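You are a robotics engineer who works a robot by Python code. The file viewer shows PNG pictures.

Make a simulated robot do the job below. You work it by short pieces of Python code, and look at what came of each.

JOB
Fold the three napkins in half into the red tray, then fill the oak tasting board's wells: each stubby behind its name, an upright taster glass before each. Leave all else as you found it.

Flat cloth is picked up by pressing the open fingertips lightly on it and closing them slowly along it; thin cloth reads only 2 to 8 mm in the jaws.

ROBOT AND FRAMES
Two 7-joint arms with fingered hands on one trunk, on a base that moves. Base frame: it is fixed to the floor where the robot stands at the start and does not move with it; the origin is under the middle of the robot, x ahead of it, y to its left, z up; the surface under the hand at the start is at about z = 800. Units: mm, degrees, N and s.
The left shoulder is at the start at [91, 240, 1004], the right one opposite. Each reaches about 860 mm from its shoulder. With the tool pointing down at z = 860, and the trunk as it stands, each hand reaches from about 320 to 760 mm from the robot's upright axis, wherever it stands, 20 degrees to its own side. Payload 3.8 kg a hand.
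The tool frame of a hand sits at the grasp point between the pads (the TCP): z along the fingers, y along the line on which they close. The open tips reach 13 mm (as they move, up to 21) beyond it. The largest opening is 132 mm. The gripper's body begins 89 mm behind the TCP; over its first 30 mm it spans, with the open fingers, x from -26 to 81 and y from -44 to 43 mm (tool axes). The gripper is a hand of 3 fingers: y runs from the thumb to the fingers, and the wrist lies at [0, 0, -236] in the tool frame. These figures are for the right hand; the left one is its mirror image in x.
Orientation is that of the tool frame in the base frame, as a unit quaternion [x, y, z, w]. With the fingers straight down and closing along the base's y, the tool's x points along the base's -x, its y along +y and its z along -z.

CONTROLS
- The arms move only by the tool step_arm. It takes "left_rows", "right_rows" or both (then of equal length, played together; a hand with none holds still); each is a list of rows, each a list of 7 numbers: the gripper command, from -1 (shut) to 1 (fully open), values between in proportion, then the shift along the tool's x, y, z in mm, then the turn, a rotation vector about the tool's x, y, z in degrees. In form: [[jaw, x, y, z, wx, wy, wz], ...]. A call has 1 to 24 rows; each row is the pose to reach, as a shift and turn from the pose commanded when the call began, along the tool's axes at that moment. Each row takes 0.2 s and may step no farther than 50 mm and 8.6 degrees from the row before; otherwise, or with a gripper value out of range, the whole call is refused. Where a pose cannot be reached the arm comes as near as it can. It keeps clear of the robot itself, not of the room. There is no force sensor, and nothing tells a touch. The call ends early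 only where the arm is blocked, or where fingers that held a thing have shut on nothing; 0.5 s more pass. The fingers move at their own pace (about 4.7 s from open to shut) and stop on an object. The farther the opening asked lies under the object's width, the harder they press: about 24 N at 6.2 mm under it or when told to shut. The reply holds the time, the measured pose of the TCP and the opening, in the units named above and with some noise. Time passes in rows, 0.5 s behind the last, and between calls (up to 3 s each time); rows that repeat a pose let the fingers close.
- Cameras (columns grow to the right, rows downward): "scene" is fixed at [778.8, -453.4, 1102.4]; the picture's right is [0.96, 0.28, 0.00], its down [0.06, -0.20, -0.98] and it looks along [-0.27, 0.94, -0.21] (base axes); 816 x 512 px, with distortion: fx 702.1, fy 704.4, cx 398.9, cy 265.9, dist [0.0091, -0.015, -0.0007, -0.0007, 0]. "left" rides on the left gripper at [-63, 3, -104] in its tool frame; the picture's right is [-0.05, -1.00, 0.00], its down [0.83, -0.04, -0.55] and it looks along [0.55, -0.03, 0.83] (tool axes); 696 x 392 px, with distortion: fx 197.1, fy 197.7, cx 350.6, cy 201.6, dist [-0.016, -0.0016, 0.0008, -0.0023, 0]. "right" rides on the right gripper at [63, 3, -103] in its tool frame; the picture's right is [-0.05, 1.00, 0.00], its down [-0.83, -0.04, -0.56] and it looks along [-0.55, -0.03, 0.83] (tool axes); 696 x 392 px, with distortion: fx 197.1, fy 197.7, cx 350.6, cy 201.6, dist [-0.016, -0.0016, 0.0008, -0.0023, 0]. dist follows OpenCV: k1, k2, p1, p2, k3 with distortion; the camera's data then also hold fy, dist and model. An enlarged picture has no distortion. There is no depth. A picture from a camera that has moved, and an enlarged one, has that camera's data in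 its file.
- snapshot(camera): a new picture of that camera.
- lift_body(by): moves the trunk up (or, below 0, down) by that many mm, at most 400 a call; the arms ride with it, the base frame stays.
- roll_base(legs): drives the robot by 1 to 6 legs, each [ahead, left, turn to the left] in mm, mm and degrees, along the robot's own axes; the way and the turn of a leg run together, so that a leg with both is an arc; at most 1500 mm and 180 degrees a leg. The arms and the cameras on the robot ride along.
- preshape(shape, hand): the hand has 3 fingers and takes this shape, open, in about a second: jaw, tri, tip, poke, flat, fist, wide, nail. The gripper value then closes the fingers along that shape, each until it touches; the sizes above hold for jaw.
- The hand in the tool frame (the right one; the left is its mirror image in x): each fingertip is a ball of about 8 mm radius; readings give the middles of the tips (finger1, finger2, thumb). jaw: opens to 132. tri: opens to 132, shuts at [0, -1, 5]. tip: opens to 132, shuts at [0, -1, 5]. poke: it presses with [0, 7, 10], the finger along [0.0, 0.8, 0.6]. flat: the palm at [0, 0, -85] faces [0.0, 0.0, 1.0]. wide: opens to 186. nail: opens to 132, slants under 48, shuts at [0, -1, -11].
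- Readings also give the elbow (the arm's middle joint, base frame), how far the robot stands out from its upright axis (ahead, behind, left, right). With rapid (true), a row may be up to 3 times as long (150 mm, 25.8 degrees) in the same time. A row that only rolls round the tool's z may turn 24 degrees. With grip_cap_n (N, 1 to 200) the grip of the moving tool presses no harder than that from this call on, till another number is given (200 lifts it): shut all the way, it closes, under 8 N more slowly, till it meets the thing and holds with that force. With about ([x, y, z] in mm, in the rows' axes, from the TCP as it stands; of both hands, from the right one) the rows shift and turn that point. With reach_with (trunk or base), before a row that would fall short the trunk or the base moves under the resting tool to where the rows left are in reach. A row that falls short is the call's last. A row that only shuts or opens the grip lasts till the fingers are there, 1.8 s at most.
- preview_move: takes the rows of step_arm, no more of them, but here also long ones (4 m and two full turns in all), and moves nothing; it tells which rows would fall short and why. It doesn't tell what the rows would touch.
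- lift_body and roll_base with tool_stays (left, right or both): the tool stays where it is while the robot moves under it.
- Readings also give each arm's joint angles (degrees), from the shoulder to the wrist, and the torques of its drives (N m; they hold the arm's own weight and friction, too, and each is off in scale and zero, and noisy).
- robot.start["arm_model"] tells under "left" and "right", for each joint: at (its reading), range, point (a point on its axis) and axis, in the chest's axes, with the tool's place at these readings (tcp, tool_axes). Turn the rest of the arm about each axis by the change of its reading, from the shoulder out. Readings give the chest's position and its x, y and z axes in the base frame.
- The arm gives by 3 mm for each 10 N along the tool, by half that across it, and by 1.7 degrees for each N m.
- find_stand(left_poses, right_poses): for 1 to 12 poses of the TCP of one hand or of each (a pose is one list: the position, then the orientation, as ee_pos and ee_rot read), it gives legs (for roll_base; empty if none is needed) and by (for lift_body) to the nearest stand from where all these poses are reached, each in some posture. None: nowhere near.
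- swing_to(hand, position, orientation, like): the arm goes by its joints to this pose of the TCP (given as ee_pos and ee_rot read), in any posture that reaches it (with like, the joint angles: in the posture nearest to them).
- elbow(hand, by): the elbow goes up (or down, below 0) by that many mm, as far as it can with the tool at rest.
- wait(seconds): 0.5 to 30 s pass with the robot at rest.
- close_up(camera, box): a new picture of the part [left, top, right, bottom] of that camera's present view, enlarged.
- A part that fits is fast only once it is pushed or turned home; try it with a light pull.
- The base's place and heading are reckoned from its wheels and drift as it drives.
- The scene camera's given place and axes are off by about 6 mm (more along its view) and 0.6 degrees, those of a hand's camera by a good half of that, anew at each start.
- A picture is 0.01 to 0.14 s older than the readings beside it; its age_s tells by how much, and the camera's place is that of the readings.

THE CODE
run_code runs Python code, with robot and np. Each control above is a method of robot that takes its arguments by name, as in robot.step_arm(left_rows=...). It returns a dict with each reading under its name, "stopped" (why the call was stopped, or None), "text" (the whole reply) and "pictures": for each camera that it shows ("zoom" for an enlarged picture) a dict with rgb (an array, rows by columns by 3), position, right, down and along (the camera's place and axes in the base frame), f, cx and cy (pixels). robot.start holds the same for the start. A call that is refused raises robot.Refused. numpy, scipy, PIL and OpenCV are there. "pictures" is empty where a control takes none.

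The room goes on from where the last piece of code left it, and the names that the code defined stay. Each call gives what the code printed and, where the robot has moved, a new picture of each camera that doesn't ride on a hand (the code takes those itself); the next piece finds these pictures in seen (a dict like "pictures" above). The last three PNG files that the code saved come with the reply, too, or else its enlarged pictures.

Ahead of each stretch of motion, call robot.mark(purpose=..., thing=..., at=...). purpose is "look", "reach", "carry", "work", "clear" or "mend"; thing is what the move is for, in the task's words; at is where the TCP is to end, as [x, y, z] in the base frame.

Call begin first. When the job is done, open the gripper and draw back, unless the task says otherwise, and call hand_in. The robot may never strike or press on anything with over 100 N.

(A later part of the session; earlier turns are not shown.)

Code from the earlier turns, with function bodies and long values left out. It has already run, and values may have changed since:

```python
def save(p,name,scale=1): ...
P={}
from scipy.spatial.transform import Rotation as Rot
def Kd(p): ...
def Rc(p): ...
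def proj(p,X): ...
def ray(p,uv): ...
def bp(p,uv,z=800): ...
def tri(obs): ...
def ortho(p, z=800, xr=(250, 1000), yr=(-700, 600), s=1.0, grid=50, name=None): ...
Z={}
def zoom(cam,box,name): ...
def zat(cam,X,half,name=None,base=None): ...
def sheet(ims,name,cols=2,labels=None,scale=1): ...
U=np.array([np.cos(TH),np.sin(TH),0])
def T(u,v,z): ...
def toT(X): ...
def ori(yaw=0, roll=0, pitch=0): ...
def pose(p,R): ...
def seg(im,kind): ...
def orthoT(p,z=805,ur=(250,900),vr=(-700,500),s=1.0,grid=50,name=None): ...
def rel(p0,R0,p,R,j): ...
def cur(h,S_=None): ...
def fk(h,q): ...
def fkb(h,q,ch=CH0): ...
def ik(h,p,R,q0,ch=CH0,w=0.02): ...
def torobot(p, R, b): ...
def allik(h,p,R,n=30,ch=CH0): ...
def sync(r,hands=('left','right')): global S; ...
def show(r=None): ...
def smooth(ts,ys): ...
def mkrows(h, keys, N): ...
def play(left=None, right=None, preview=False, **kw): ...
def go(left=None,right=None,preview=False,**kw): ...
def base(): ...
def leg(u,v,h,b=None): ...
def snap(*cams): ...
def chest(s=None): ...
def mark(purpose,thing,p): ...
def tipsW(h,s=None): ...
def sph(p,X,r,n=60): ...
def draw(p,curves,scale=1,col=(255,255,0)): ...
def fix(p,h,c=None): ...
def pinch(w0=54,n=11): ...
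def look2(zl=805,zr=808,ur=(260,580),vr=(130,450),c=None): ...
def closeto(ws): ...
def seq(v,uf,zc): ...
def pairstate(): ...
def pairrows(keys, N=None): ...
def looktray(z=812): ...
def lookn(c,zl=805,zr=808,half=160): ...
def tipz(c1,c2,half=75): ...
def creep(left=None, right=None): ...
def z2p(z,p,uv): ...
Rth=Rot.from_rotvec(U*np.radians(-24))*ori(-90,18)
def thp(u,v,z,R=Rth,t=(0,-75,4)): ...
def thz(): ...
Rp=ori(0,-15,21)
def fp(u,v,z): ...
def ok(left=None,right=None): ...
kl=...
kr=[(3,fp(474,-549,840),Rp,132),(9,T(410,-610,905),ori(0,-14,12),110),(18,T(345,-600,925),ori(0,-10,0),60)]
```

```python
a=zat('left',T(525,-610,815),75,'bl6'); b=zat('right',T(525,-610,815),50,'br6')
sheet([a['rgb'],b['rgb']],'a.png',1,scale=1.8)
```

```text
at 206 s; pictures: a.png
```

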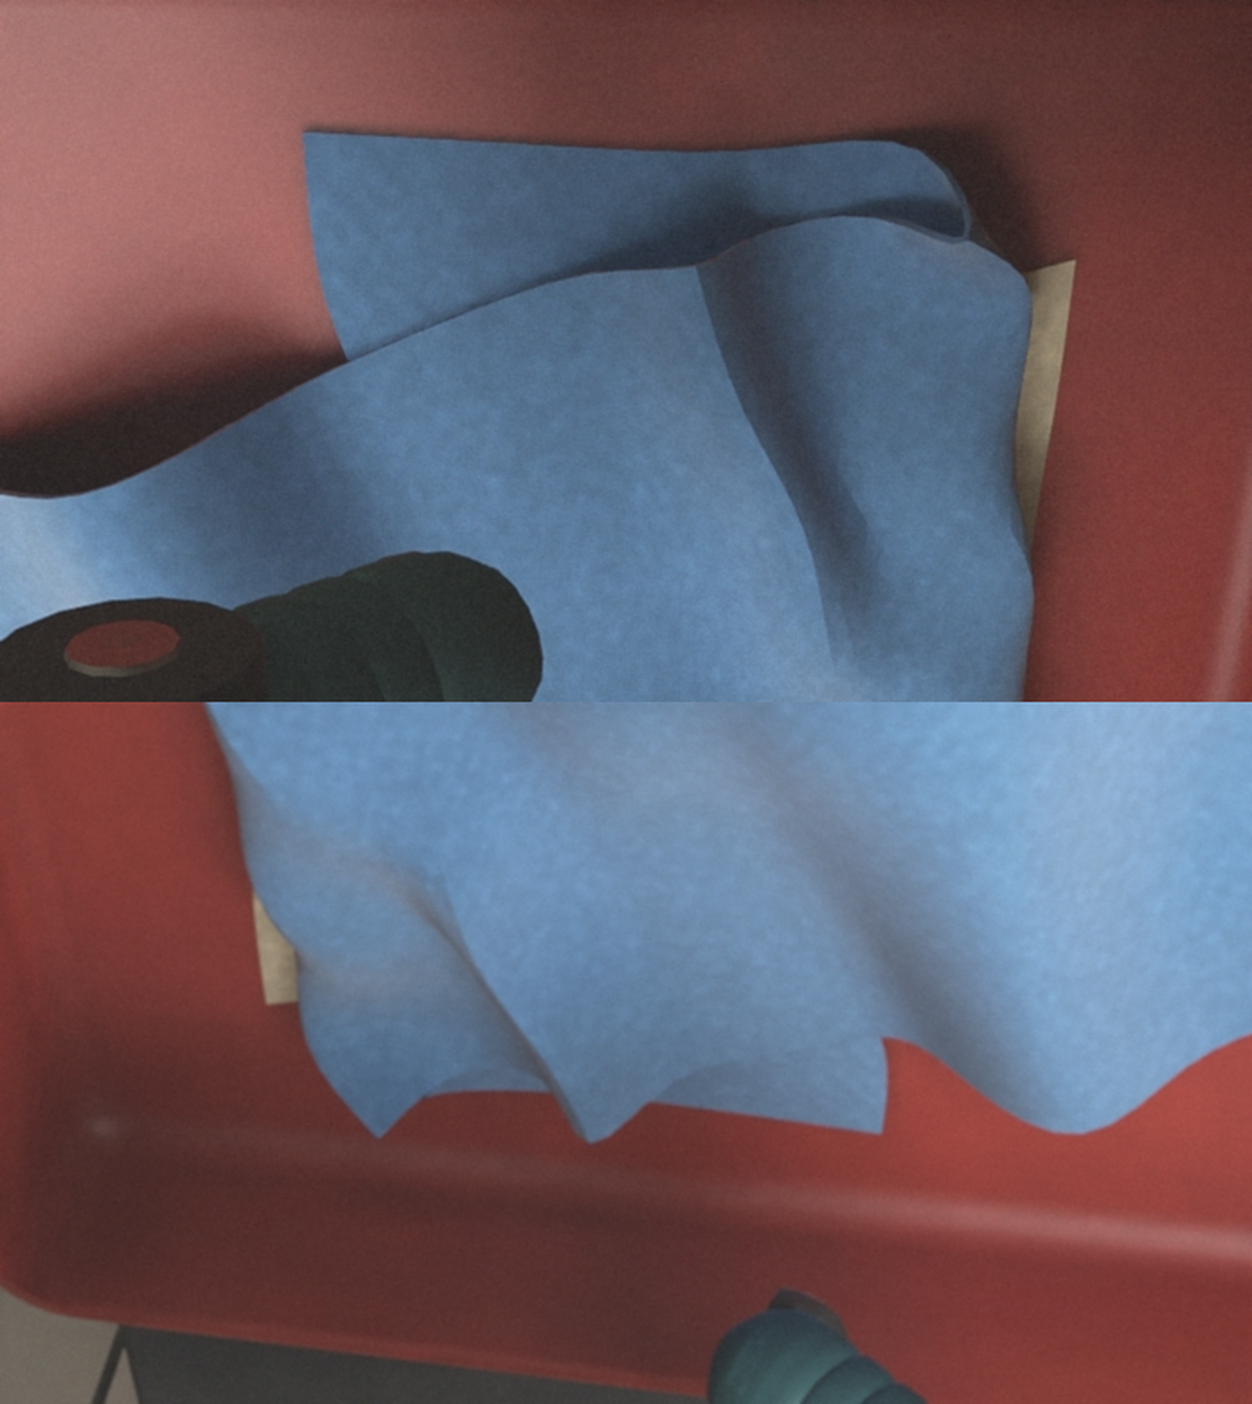

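```python
A=fix(P['left'],'left'); B=fix(P['right'],'right')
def tz(l,r):
    X,res=tri([(A,z2p(a,P['left'],(l[0]/1.8,l[1]/1.8))),(B,z2p(b,P['right'],(r[0]/1.8,(r[1]-702)/1.8)))]); return np.round(toT(X),1),np.round(res[0],1)
for nm,l,r in [('lower corner',(304,131),(882,1133)),('cream corner',(1075,260),(266,1003)),('hump end',(690,267),(592,1141)),('fold peak',(965,240),(380,1137)),('hump1',(40,497),(1075,1133)),('hump start',(835,665),(435,880))]:
    print(nm,*tz(l,r))
```

```text
lower corner [ 550.6 -578.7  807.1] 3.6
cream corner [ 537.2 -662.4  807.7] 2.5
hump end [ 540.7 -615.4  822. ] 2.7
fold peak [ 543.3 -643.6  823.3] 2.5
hump1 [ 522.1 -553.9  827.7] 1.2
hump start [ 495.3 -632.8  822. ] 2.0
at 206 s; pictures: none, as the robot has not moved
```

```python
Rh=ori(15,-8,2)
kl=[(5,T(518,-622,848),Rh,30),(9,T(518,-623,825.5),Rh,28)]
mark('mend','blue napkin',T(518,-623,825))
if ok(kl):
    go(kl); show(); snap('left','right')
    a=zat('left',T(520,-622,818),90,'bl7'); b=zat('right',T(520,-622,818),45,'br7'); sheet([a['rgb'],b['rgb']],'a.png',1,scale=1.5)
```

```text
t 208.3 stopped None base [45.6, -49.7, -50.6] chest [76.6, -89.7, 1016.0]
  left T [ 517.8 -622.6  826.4] dcmd [-0.2  0.4  0.9] drot [ 0.1  0.2 -0.2] w 27.8 q [124, 35, -84, 36, -84, 84, 12]
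     tips [[-11.8, 22.8, 5.6], [12.0, 22.5, 5.2], [0.1, -22.9, 3.8]] tq [17.78, 6.04, 2.61, -0.97, -0.06, -0.13, 0.01]
  right T [ 345.4 -599.7  924.9] dcmd [ 0.4  0.3 -0.1] drot [ 0.  -0.3 -0.2] w 59.5 q [134, 32, -76, 60, 92, -98, -93]
     tips [[11.7, 37.1, 4.6], [-11.9, 37.7, 5.2], [0.9, -39.1, 4.4]] tq [18.47, 5.7, 4.64, -0.33, -0.15, -0.01, 0.04]
at 208 s; pictures: scene, a.png
```

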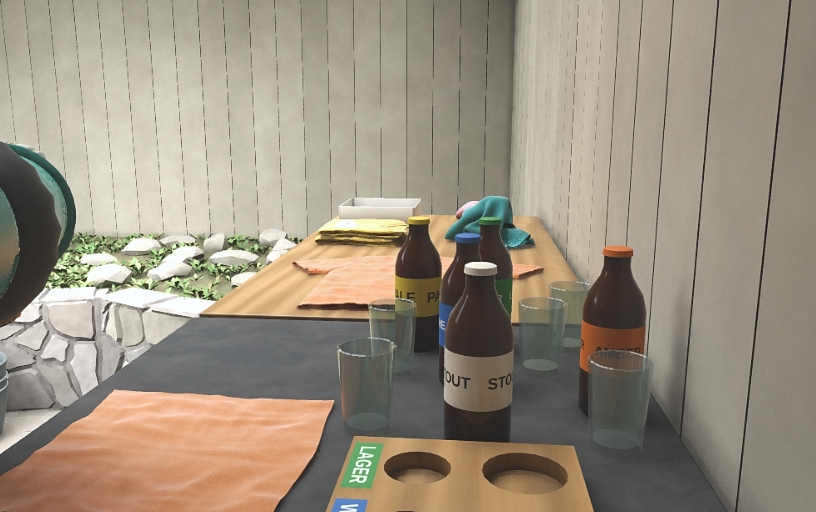

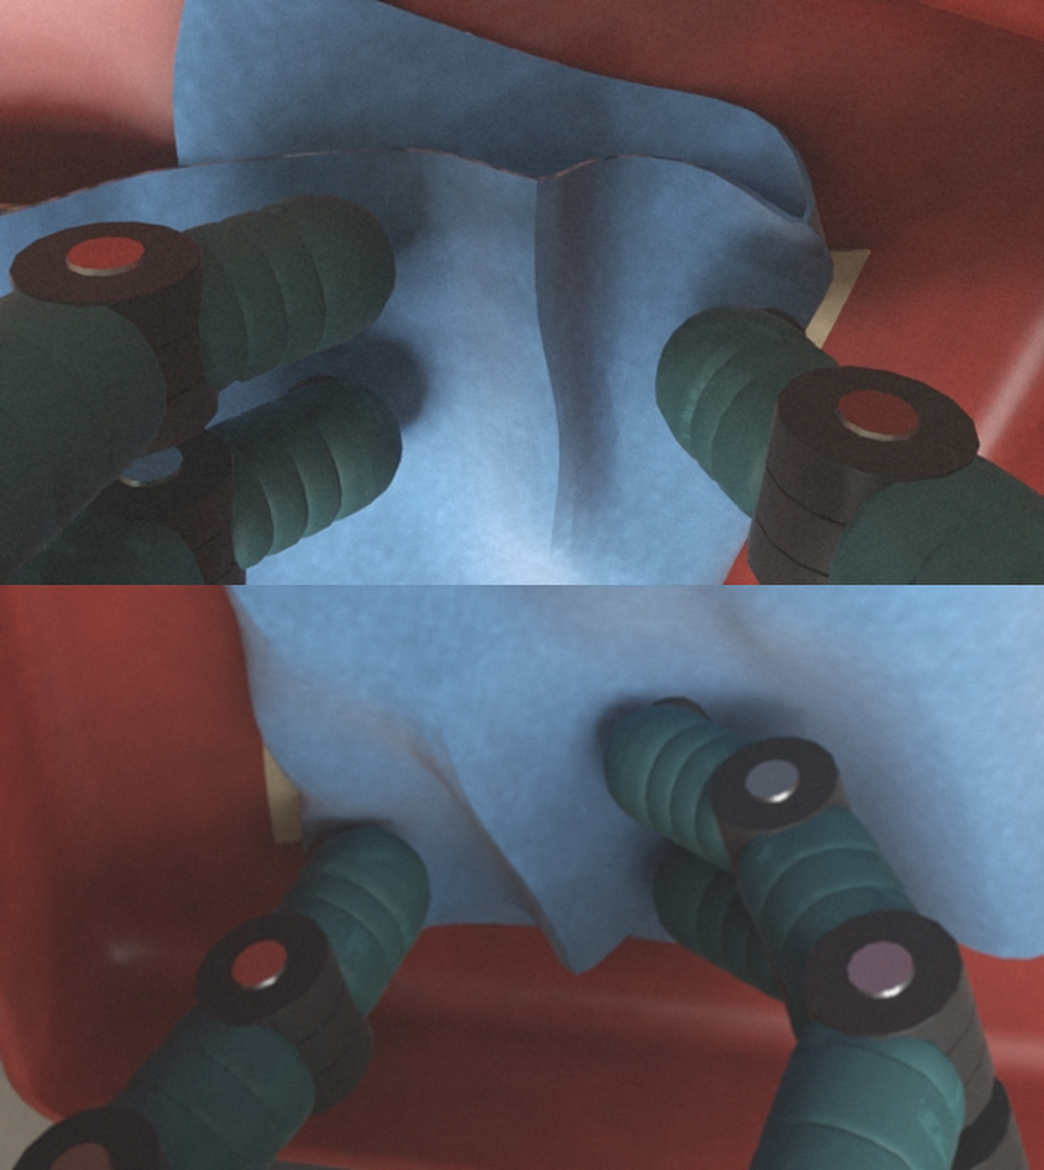

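```python
mark('mend','blue napkin',T(518,-623,824.5))
rows=[(T(518,-623,z),Rh,w) for z,w in [(825.7,24),(825.6,20),(825.4,16),(825.2,12),(825,8),(824.8,4),(824.8,0),(824.8,0)]]
creep(rows); show(); snap('left','right')
a=zat('left',T(520,-622,818),90,'bl7'); b=zat('right',T(520,-622,818),45,'br7'); sheet([a['rgb'],b['rgb']],'a.png',1,scale=1.5)
```

```text
t 210.7 stopped None base [45.6, -49.7, -50.6] chest [76.8, -89.9, 1016.0]
  left T [ 518.2 -622.8  824.3] dcmd [ 0.2  0.2 -0.5] drot [ 0.1  0.3 -0.2] w 7.5 q [124, 35, -84, 36, -84, 83, 12]
     tips [[-12.2, 7.1, 3.4], [11.9, 5.4, 3.1], [0.4, -3.2, 0.2]] tq [18.98, 6.2, 2.77, -1.08, -0.07, -0.06, 0.0]
  right T [ 345.5 -599.8  924.7] dcmd [ 0.5  0.2 -0.3] drot [ 0.  -0.3 -0.2] w 59.5 q [134, 32, -76, 60, 92, -98, -93]
     tips [[11.7, 37.1, 4.6], [-11.9, 37.7, 5.2], [0.9, -39.1, 4.4]] tq [18.51, 5.51, 4.72, -0.23, -0.16, -0.02, 0.02]
at 211 s; pictures: scene, a.png
```

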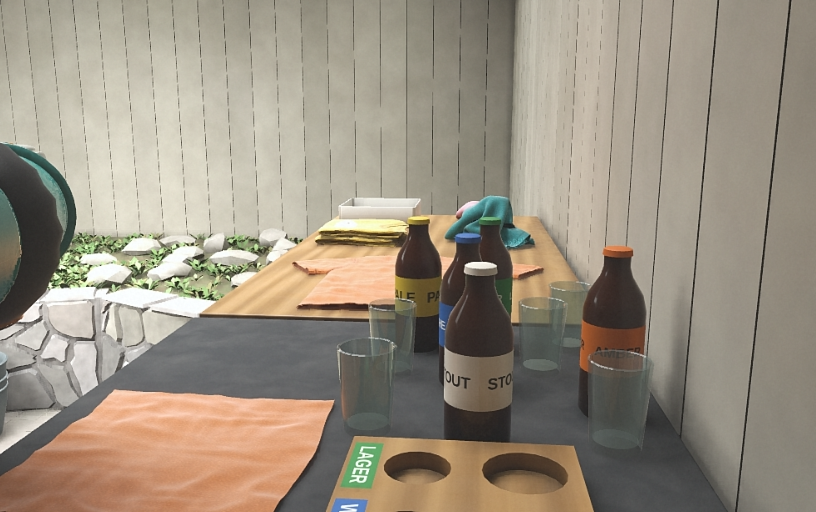

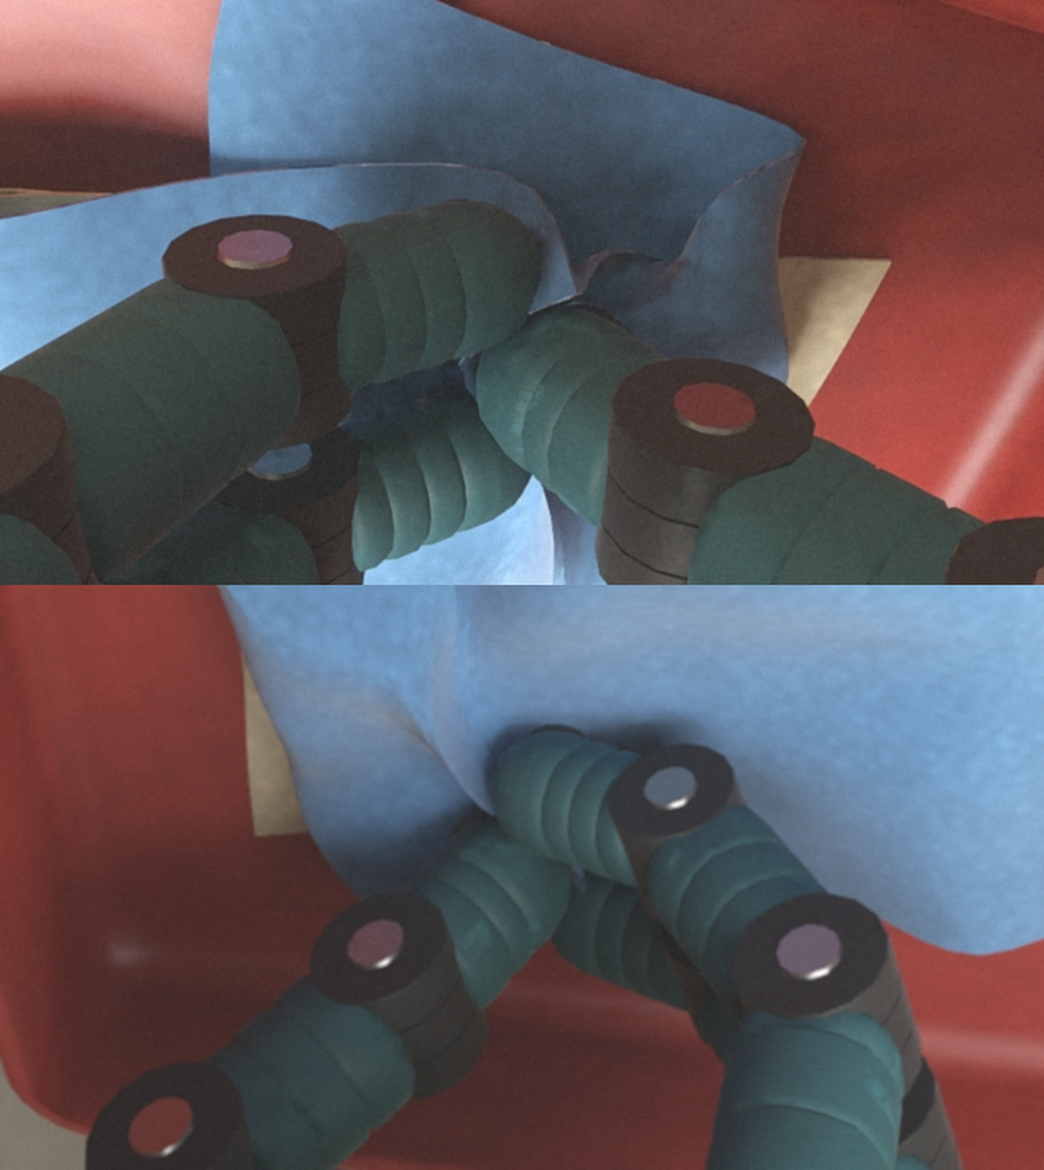

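```python
mark('mend','blue napkin',T(530,-668,838))
kl=[(3,T(519,-627,842),ori(12,-12,2),0),(7,T(526,-650,850),ori(6,-20,2),0),(11,T(530,-668,840),ori(2,-25,2),0)]
if ok(kl):
    creep(mkrows('left',kl,11)); show(); looktray(813)
```

```text
t 213.2 stopped None base [45.6, -49.7, -50.6] chest [76.7, -89.9, 1016.0]
  left T [ 529.6 -667.8  839.6] dcmd [-0.4  0.2 -0.4] drot [ 0.2  0.2 -0.1] w 4.0 q [121, 43, -80, 48, -87, 66, 4]
     tips [[-12.2, 7.1, 3.4], [11.9, 5.4, 3.1], [0.4, -3.2, 1.0]] tq [18.17, 6.49, 3.9, -0.21, -0.11, -0.36, 0.04]
  right T [ 345.5 -599.9  924.7] dcmd [ 0.5  0.1 -0.3] drot [ 0.  -0.3 -0.2] w 59.5 q [134, 32, -76, 60, 92, -98, -93]
     tips [[11.7, 37.1, 4.6], [-11.9, 37.7, 5.2], [0.9, -39.1, 4.4]] tq [18.62, 5.19, 4.71, -0.15, -0.15, -0.02, 0.03]
at 213 s; pictures: scene, a.png, b.png
```

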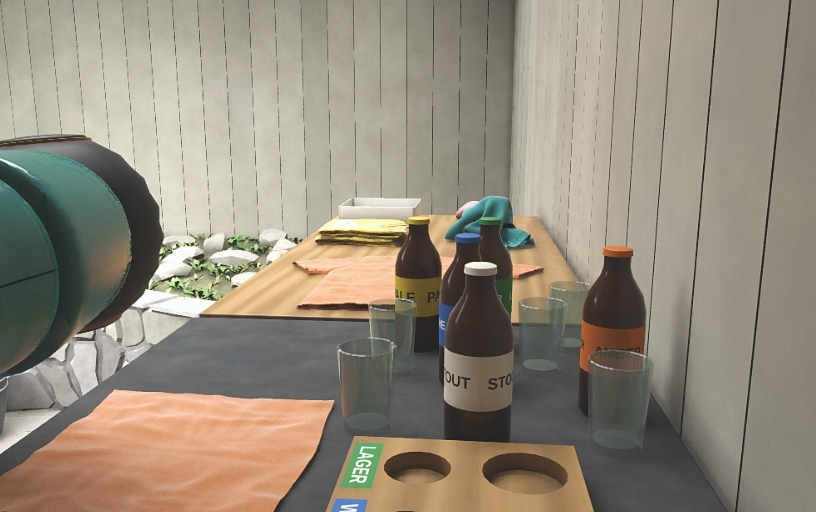

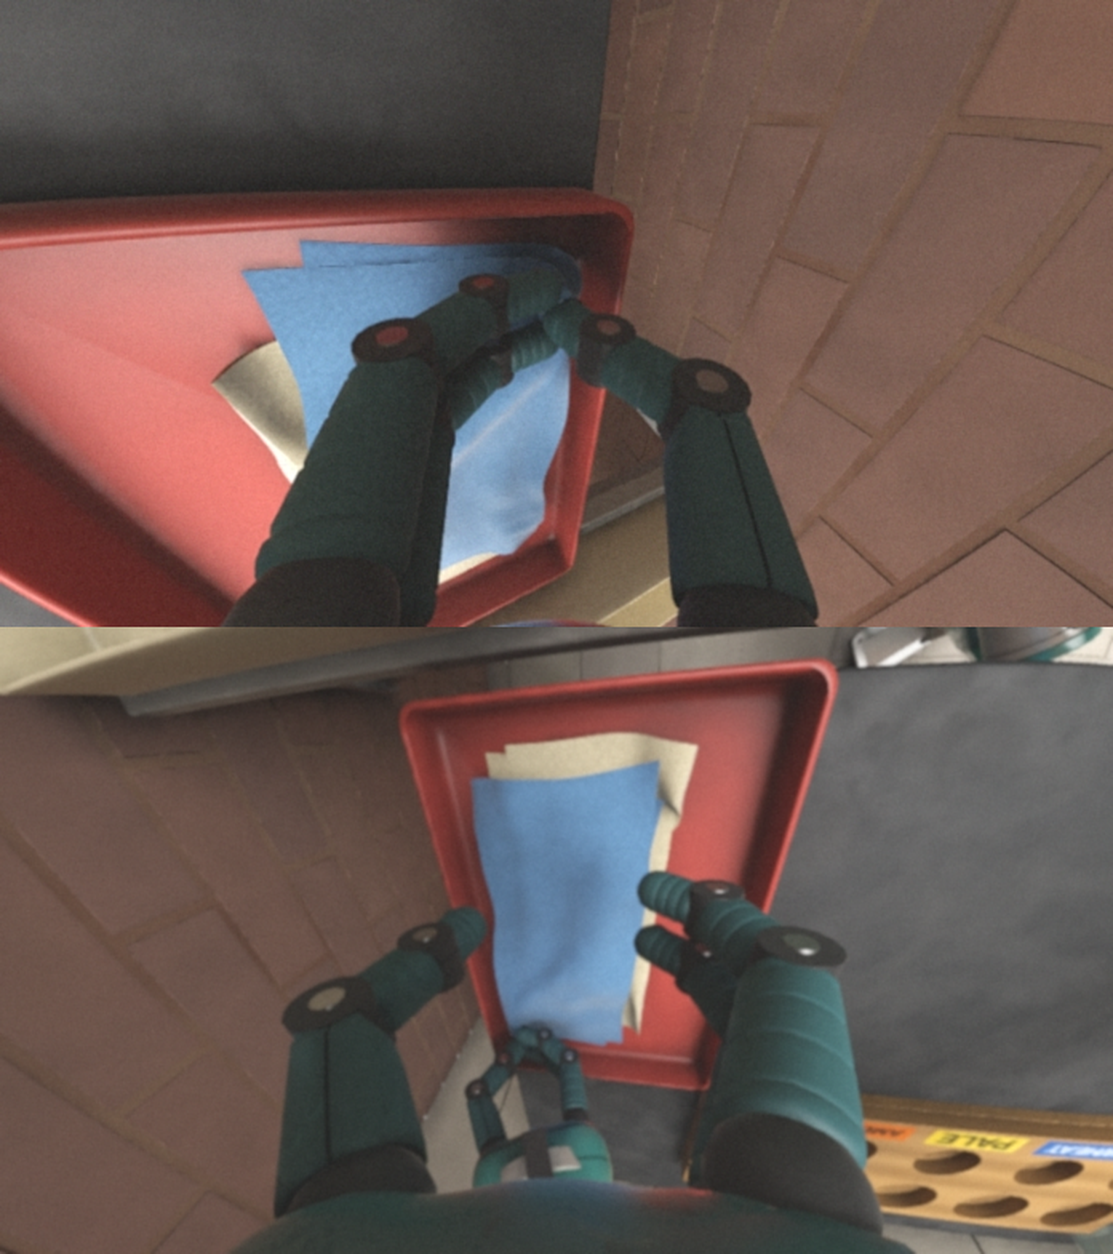

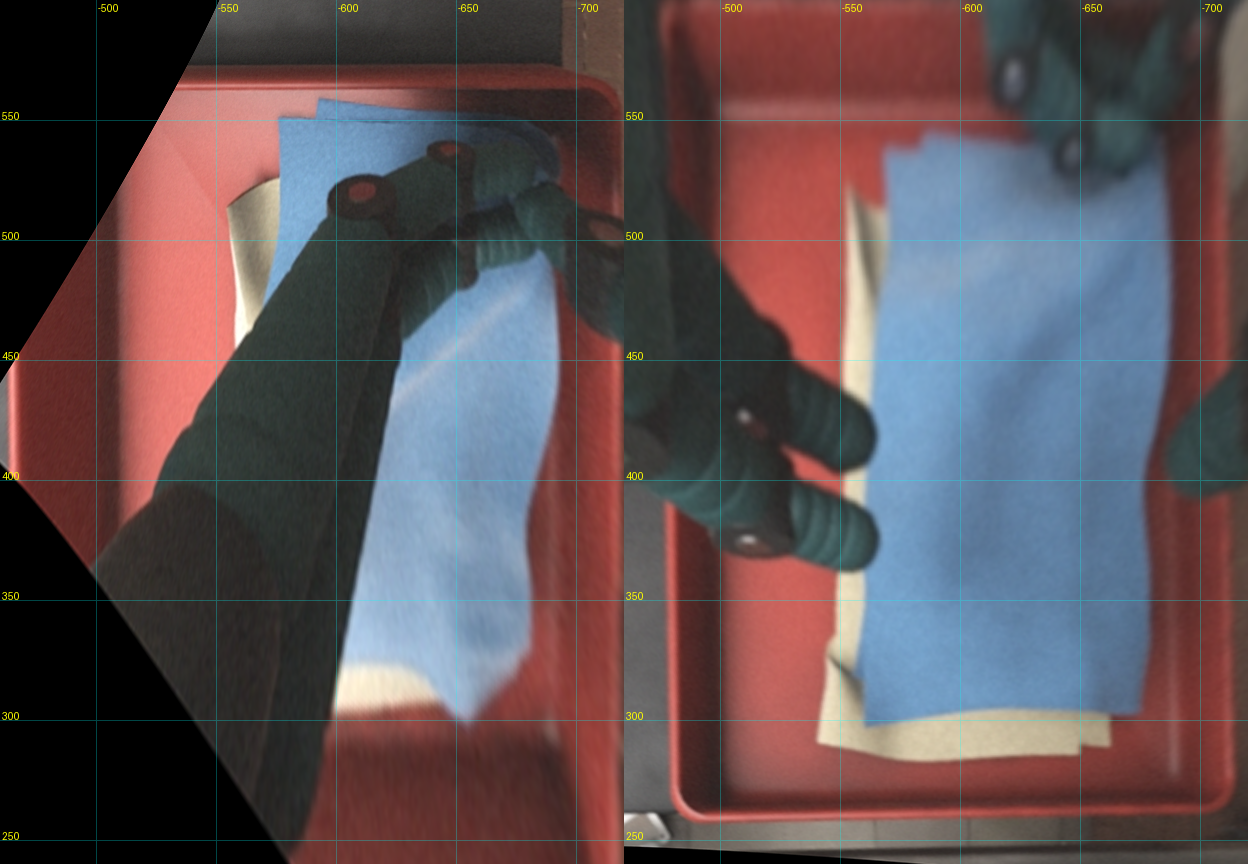

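```python
mark('clear','blue napkin',T(505,-600,925))
kl=[(2,T(530,-668,837),ori(2,-25,2),0),(6,T(530,-667,842),ori(2,-24,2),20),(9,T(527,-658,866),ori(2,-24,2),27),(15,T(505,-600,925),ori(5,-15,0),40)]
if ok(kl):
    creep(mkrows('left',kl,15)); show(); looktray(814)
```

```text
t 216.7 stopped None base [45.6, -49.7, -50.6] chest [76.9, -90.2, 1014.7]
  left T [ 505.5 -600.1  924.6] dcmd [ 0.5 -0.1 -0.4] drot [-0.2 -0.1  0.1] w 39.0 q [131, 50, -82, 59, -81, 83, 13]
     tips [[-11.4, 27.5, 6.6], [11.8, 26.5, 5.9], [0.5, -28.9, 3.8]] tq [17.68, 3.91, 3.73, -2.05, -0.01, -0.08, -0.09]
  right T [ 345.6 -599.8  924.8] dcmd [ 0.6  0.2 -0.2] drot [ 0.  -0.3 -0.2] w 59.5 q [134, 32, -76, 60, 92, -98, -93]
     tips [[11.7, 37.1, 4.6], [-11.9, 37.7, 5.2], [0.9, -39.1, 4.4]] tq [18.62, 5.86, 4.63, -0.26, -0.17, 0.0, 0.02]
at 217 s; pictures: scene, a.png, b.png
```

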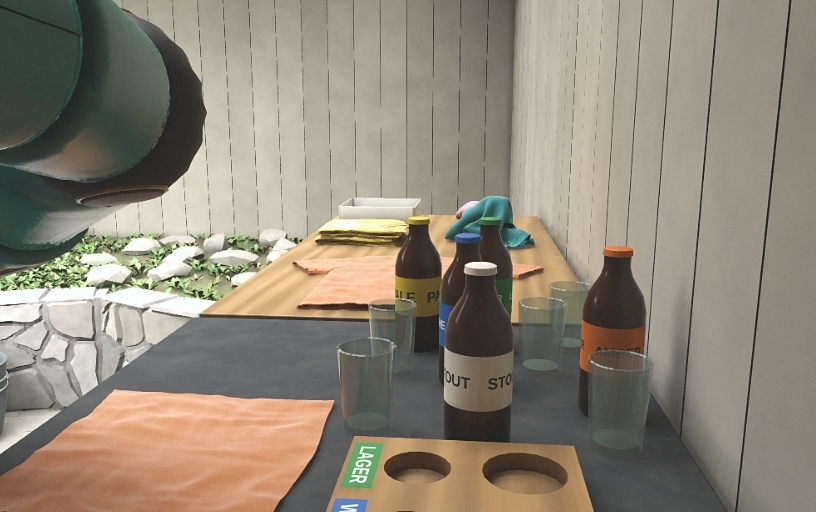

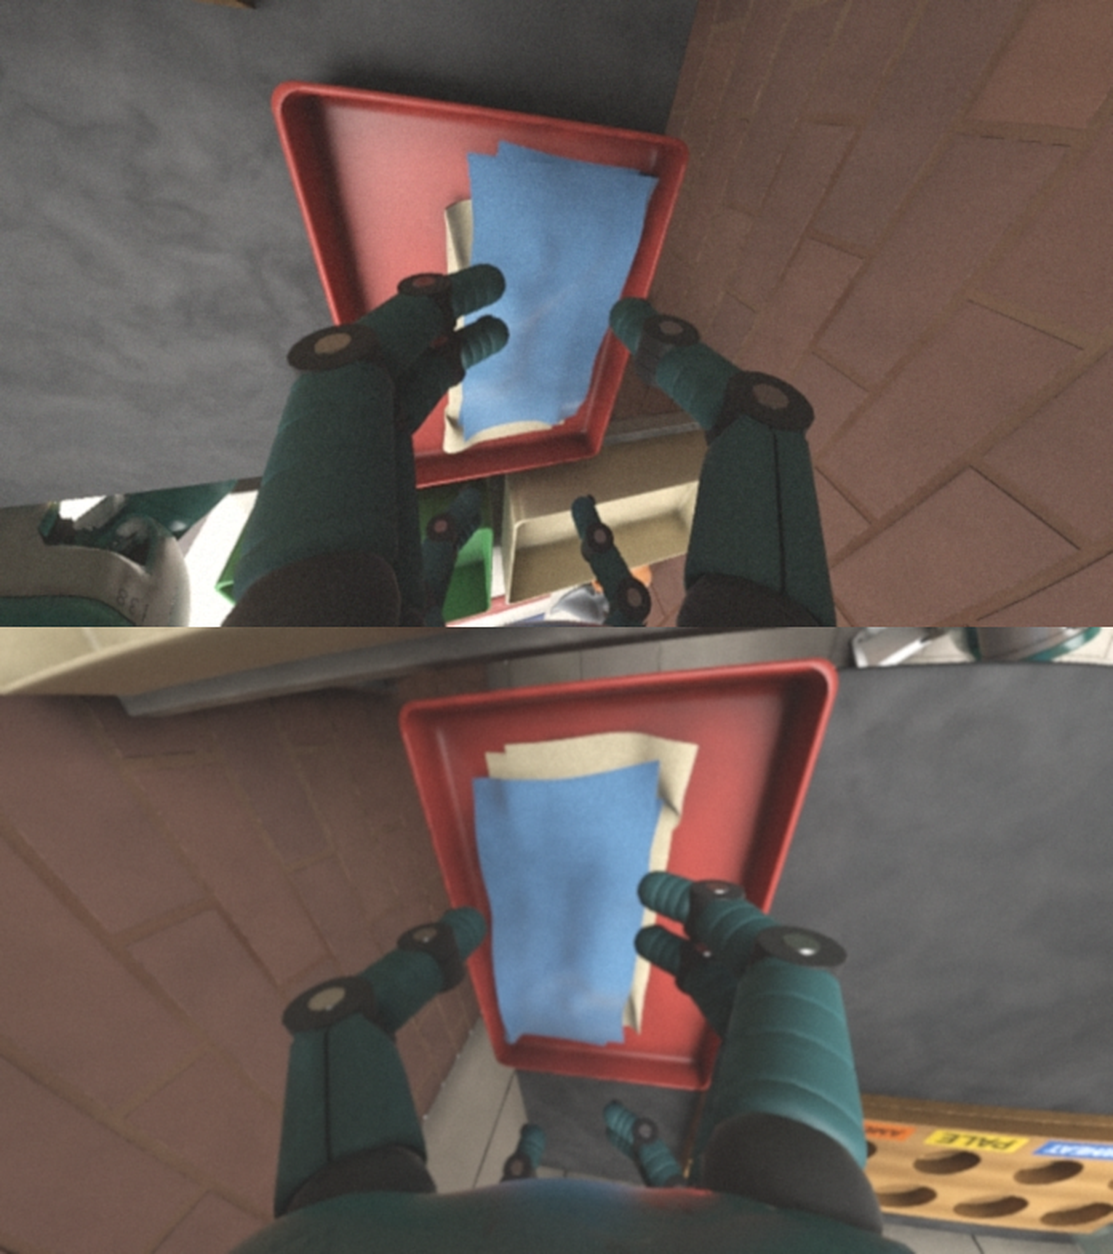

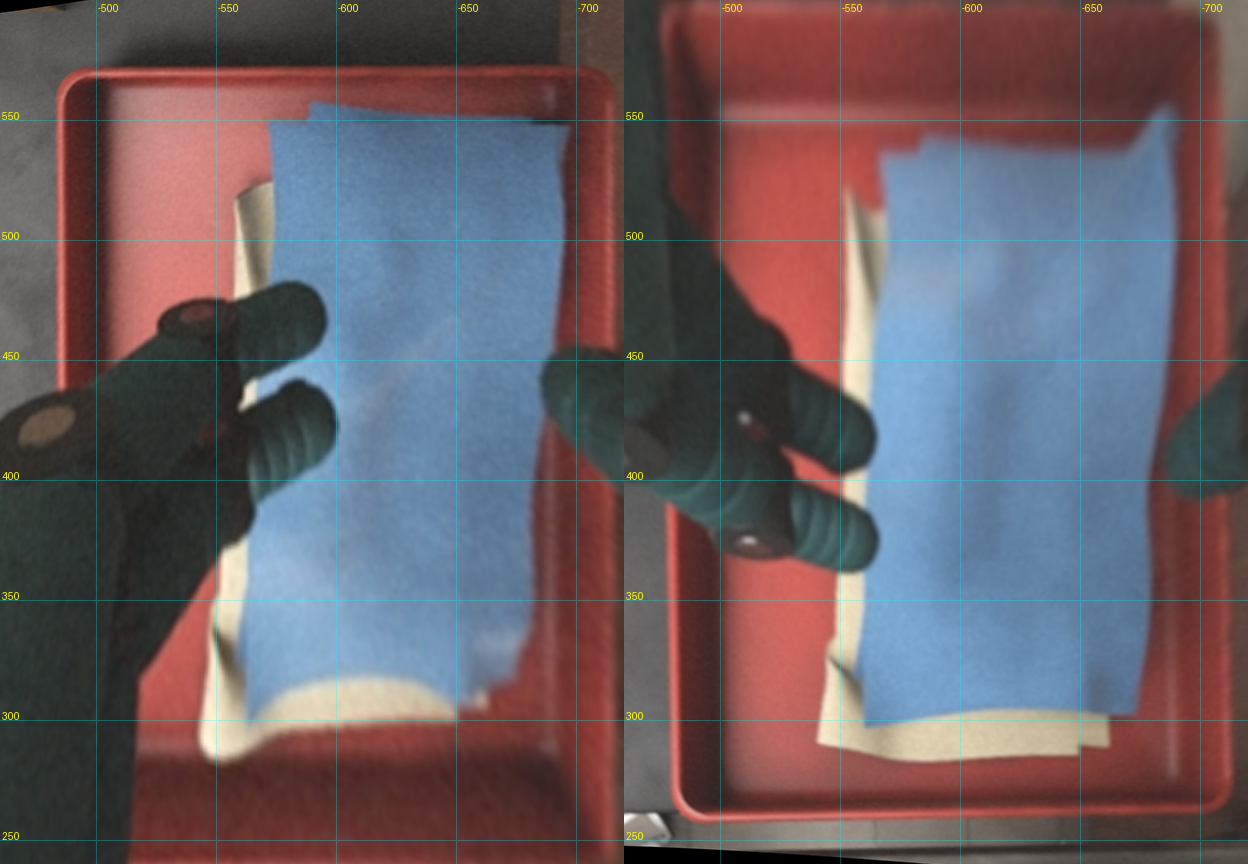

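```python
b=zat('right',T(300,-610,815),85,'br8'); a=zat('left',T(310,-610,815),50,'bl8'); sheet([b['rgb'],a['rgb']],'a.png',1,scale=1.7)
Z['R7']=P['right']; Z['L7']=P['left']
```

```text
at 217 s; pictures: a.png
```

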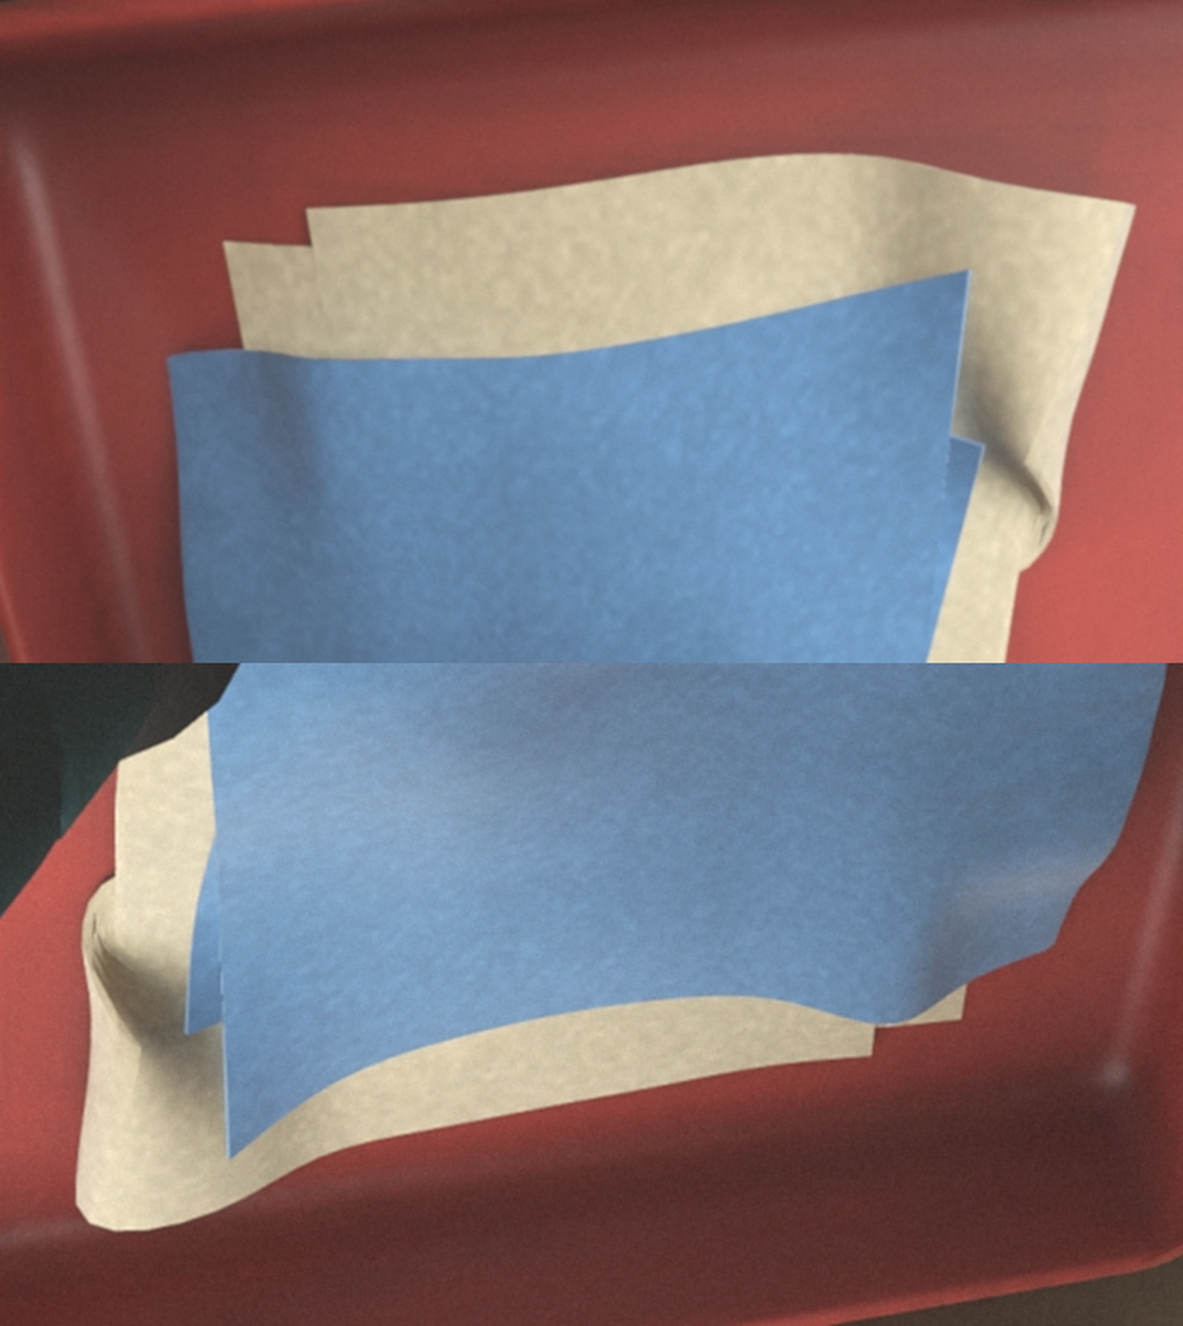

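```python
def pre(pT,R,b1,b0=None):
    # pose (table coords) wanted after the base is at b1 -> pose to take now (base frame)
    b0=base() if b0 is None else b0
    Rz=Rot.from_euler('z',b0[2]-b1[2],degrees=True)
    q=Rz.apply(np.array(pT,float)-[b1[0],b1[1],0])+[b0[0],b0[1],0]
    return T(*q),Rz*R
b1=(22,-58,-3)
pl,Rl=pre((415,99,950),ori(90),b1); pr,Rr_=pre((415,-97,950),ori(90),b1)
print(toT(pl),toT(pr),leg(*b1))
kl=[(12,pl,Rl,48)]; kr=[(12,pr,Rr_,48)]
mark('reach','orange napkin',T(421,99,815))
if ok(kl,kr):
    go(kl,kr)
    r=robot.roll_base(legs=[leg(*b1)]); print(r['stopped']); sync(r); show(); print(base())
    lookn((421,0),803,806,170); snap('scene')
```

```text
[ 381.53329597 -301.90314405  950.        ] [ 216.78224168 -408.07795327  950.        ] [-12.271655957404285, -9.252989843935064, 57.2]
None
t 222.4 stopped None base [34.5, -51.9, 7.1] chest [80.9, -47.5, 1014.9]
  left T [413.2 104.3 950.2] dcmd [0. 0. 0.] drot [0. 0. 0.] w 46.8 q [140, 82, -78, 126, -60, 94, 80]
     tips [[-12.6, 32.0, 6.8], [12.0, 32.1, 6.2], [0.0, -33.1, 4.1]] tq [10.39, -0.13, 3.22, -4.19, -0.03, 0.15, 0.09]
  right T [414.2 -91.8 949.7] dcmd [0. 0. 0.] drot [0. 0. 0.] w 48.5 q [133, 48, -65, 111, 112, -100, -87]
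     tips [[12.6, 32.8, 5.1], [-12.6, 31.4, 4.7], [0.3, -33.4, 3.9]] tq [13.67, 4.28, 5.39, -0.79, -0.02, 0.08, 0.02]
[ 25.36156532 -56.92671609  -2.5       ]
at 222 s; pictures: scene, b.png
```

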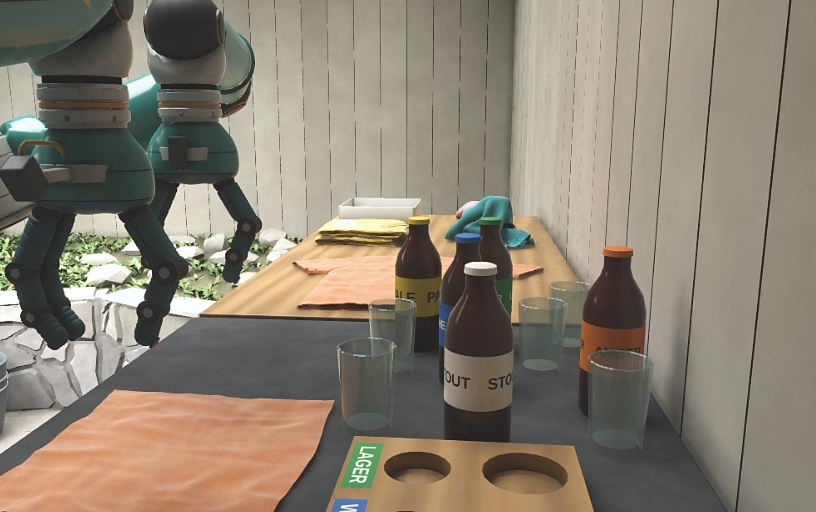

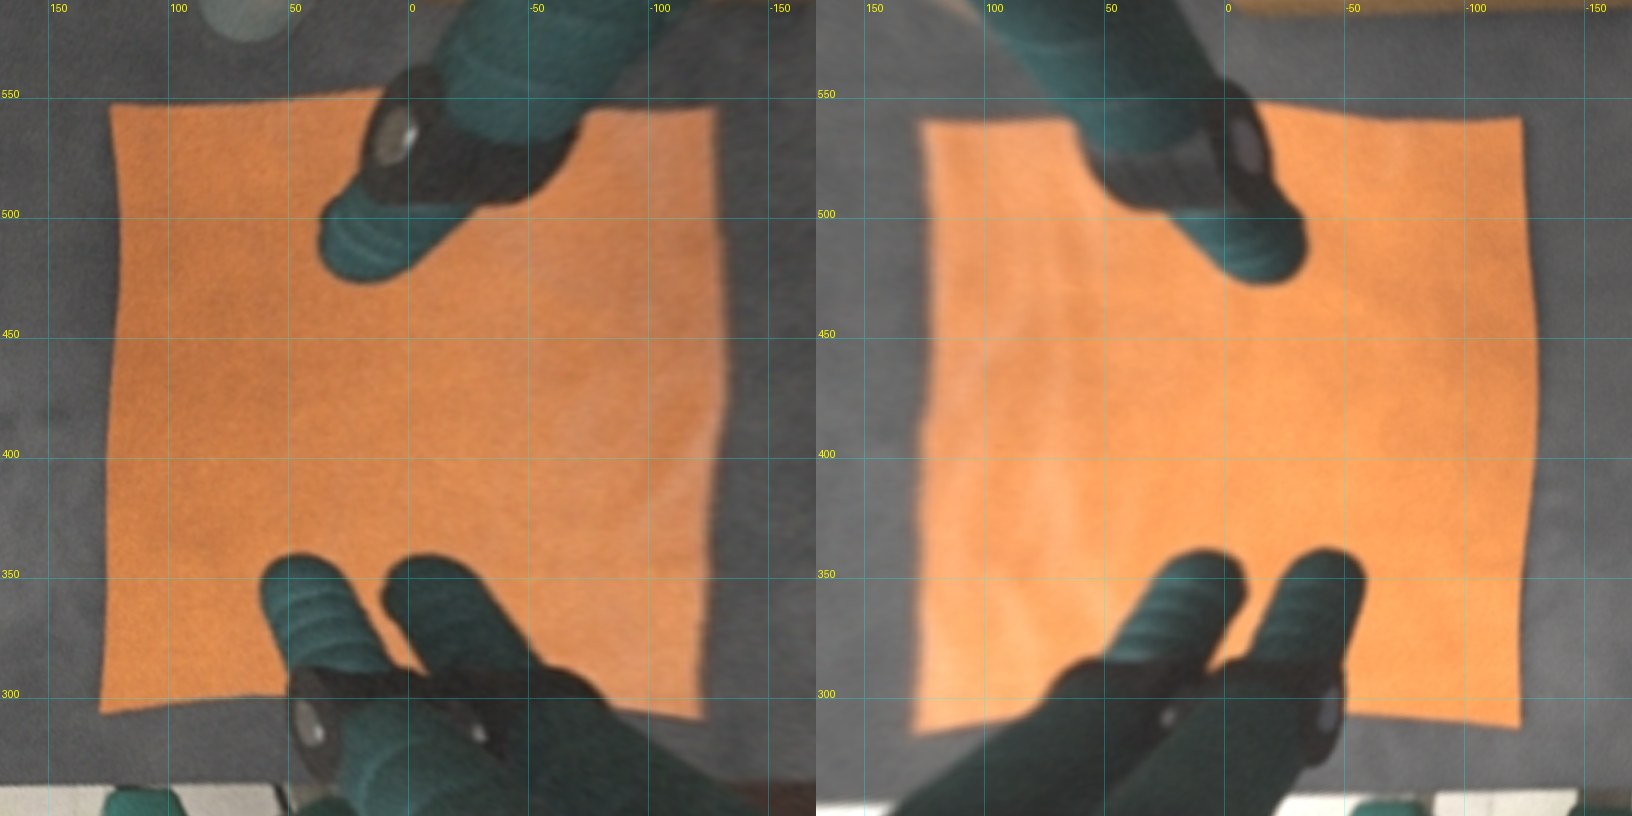

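```python
P8=dict(P); sheet([P['left']['rgb'],P['right']['rgb']],'a.png',1,scale=1.7)
a=zat('left',T(422,97,803),110); b=zat('right',T(415,-102,806),110); sheet([a['rgb'],b['rgb']],'b.png',2)
```

```text
at 222 s; pictures: a.png, b.png
```

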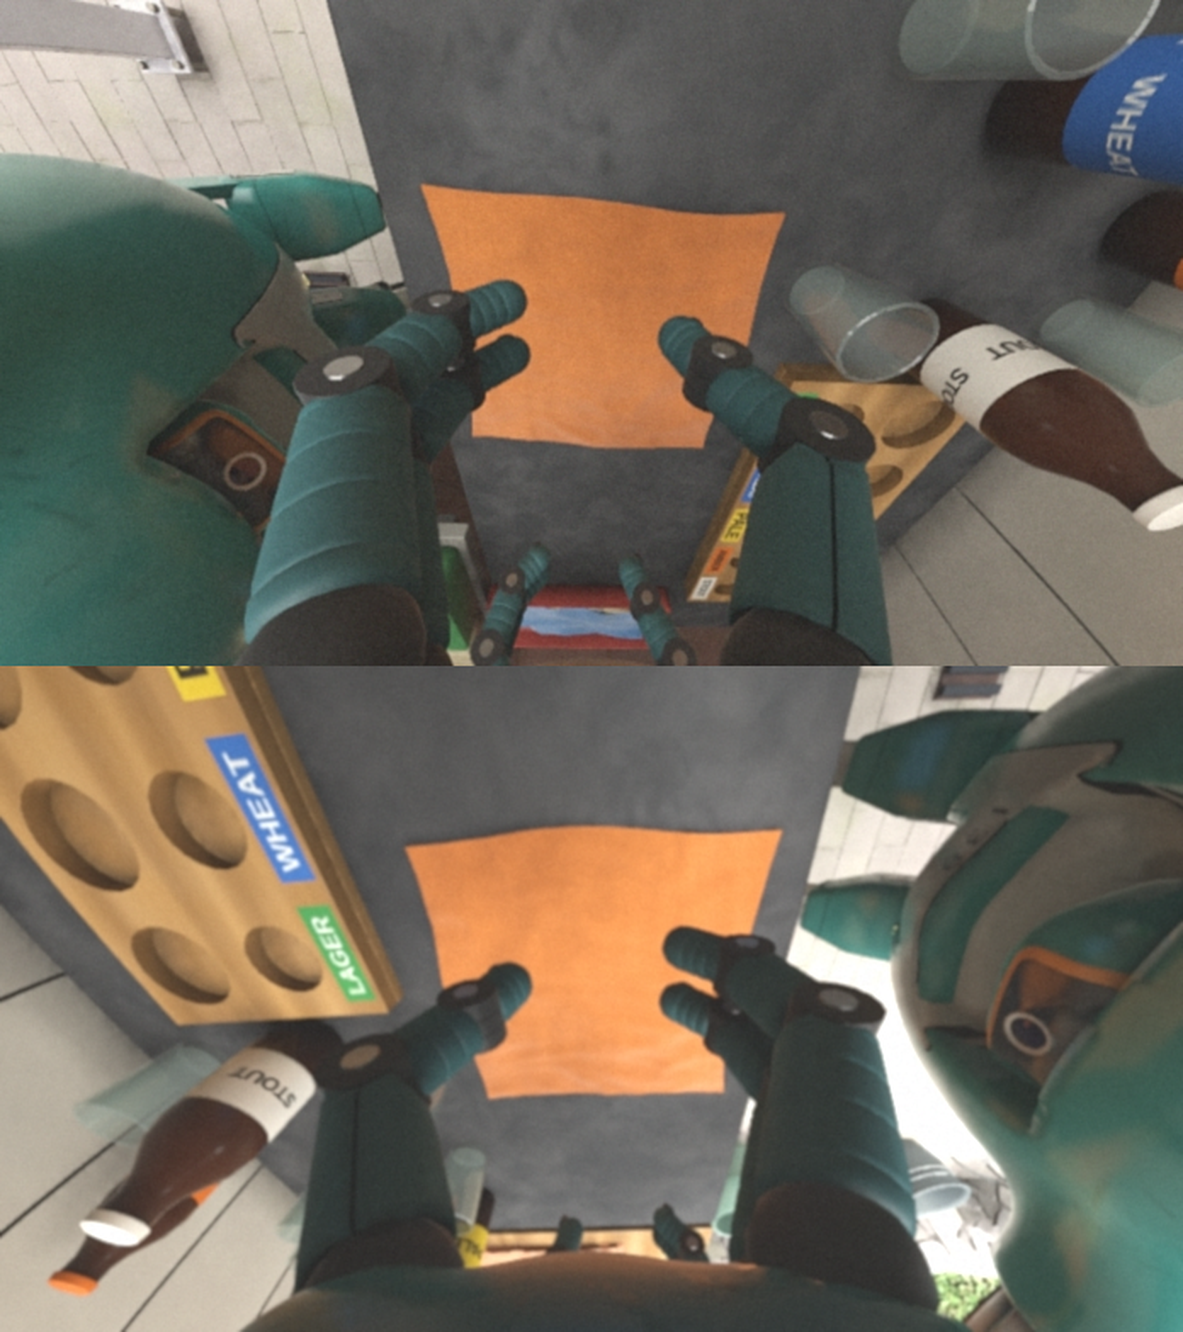

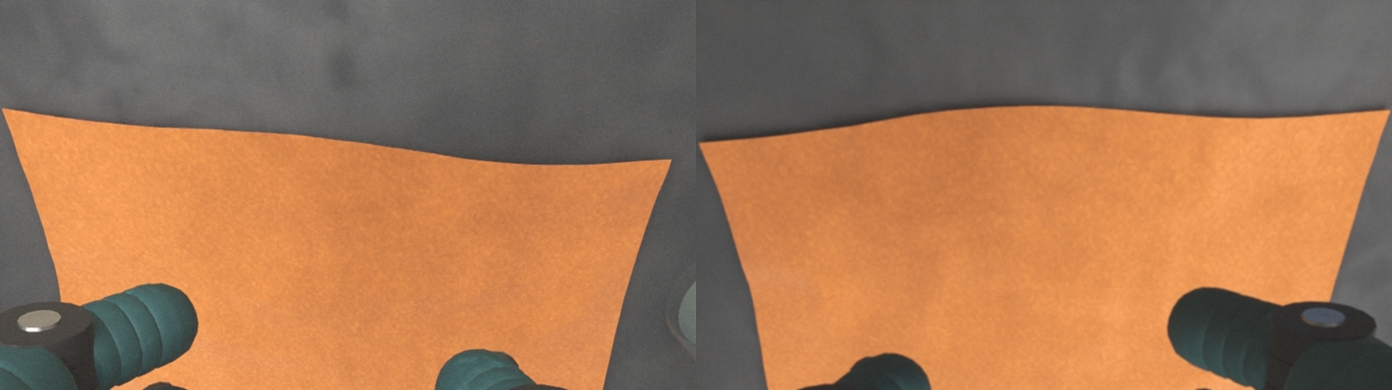

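```python
Z['R8a']=zoom('right',(0,0,260,220),'R8a'); Z['L8a']=zoom('left',(440,120,696,330),'L8a'); Z['R8b']=zoom('right',(0,190,240,392),'R8b')
mark('reach','orange napkin',T(422,96,813.5))
Ro=ori(90,0.4)
kl=[(7,T(422,96,835),Ro,49),(11,T(422,96,814),Ro,49)]; kr=[(7,T(415,-101,838),Ro,49),(11,T(415,-101,817.5),Ro,49)]
if ok(kl,kr):
    go(kl,kr); show(); snap('left','right')
    sheet([P['left']['rgb'],P['right']['rgb']],'a.png',1,scale=1.5)
    sheet([orthoT(fix(P[h],h),z,(260,580),vr,s=2.4,grid=50) for h,z,vr in (('left',802,(-60,180)),('right',805.5,(-180,60)))],'b.png',2)
```

```text
R8a (390, 696, 3) {'position': array([ 430.9,  -84.1, 1053.5]), 'right': array([-0.993, -0.119,  0.002]), 'down': array([-0.098,  0.827,  0.554]), 'along': array([-0.068,  0.55 , -0.832]), 'f': np.float64(306.2), 'cx': np.float64(673.8), 'cy': np.float64(359.7), 'age_s': np.float64(0.041)}
L8a (390, 696, 3) {'position': array([ 375.8,  232.4, 1055. ]), 'right': array([ 0.974,  0.227, -0.002]), 'down': array([ 0.19 , -0.811,  0.554]), 'along': array([ 0.124, -0.54 , -0.833]), 'f': np.float64(327.3), 'cx': np.float64(-24.6), 'cy': np.float64(151.5), 'age_s': np.float64(0.035)}
R8b (390, 696, 3) {'position': array([ 430.9,  -84.1, 1053.5]), 'right': array([-0.993, -0.119,  0.002]), 'down': array([-0.098,  0.827,  0.554]), 'along': array([-0.068,  0.55 , -0.832]), 'f': np.float64(339.1), 'cx': np.float64(746.3), 'cy': np.float64(22.3), 'age_s': np.float64(0.041)}
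t 225.1 stopped None base [34.5, -51.7, 7.2] chest [80.7, -47.2, 1015.2]
  left T [421.6  97.1 814.6] dcmd [-0.4  1.1  0.6] drot [0.2 0.4 0.1] w 47.5 q [126, 78, -86, 132, -80, 80, 83]
     tips [[-12.5, 32.0, 4.8], [12.6, 31.9, 4.7], [0.0, -33.1, 4.1]] tq [9.55, 2.32, 3.72, -1.74, 0.01, -0.01, -0.02]
  right T [ 415.  -100.7  818.3] dcmd [0.  0.3 0.8] drot [-0.  -0.3  0.1] w 48.5 q [120, 48, -73, 119, 96, -90, -85]
     tips [[12.6, 32.8, 5.1], [-12.6, 31.4, 4.7], [0.3, -33.4, 3.9]] tq [13.08, 4.29, 5.03, -0.17, -0.05, 0.09, 0.01]
at 225 s; pictures: scene, R8b.png, a.png, b.png
```

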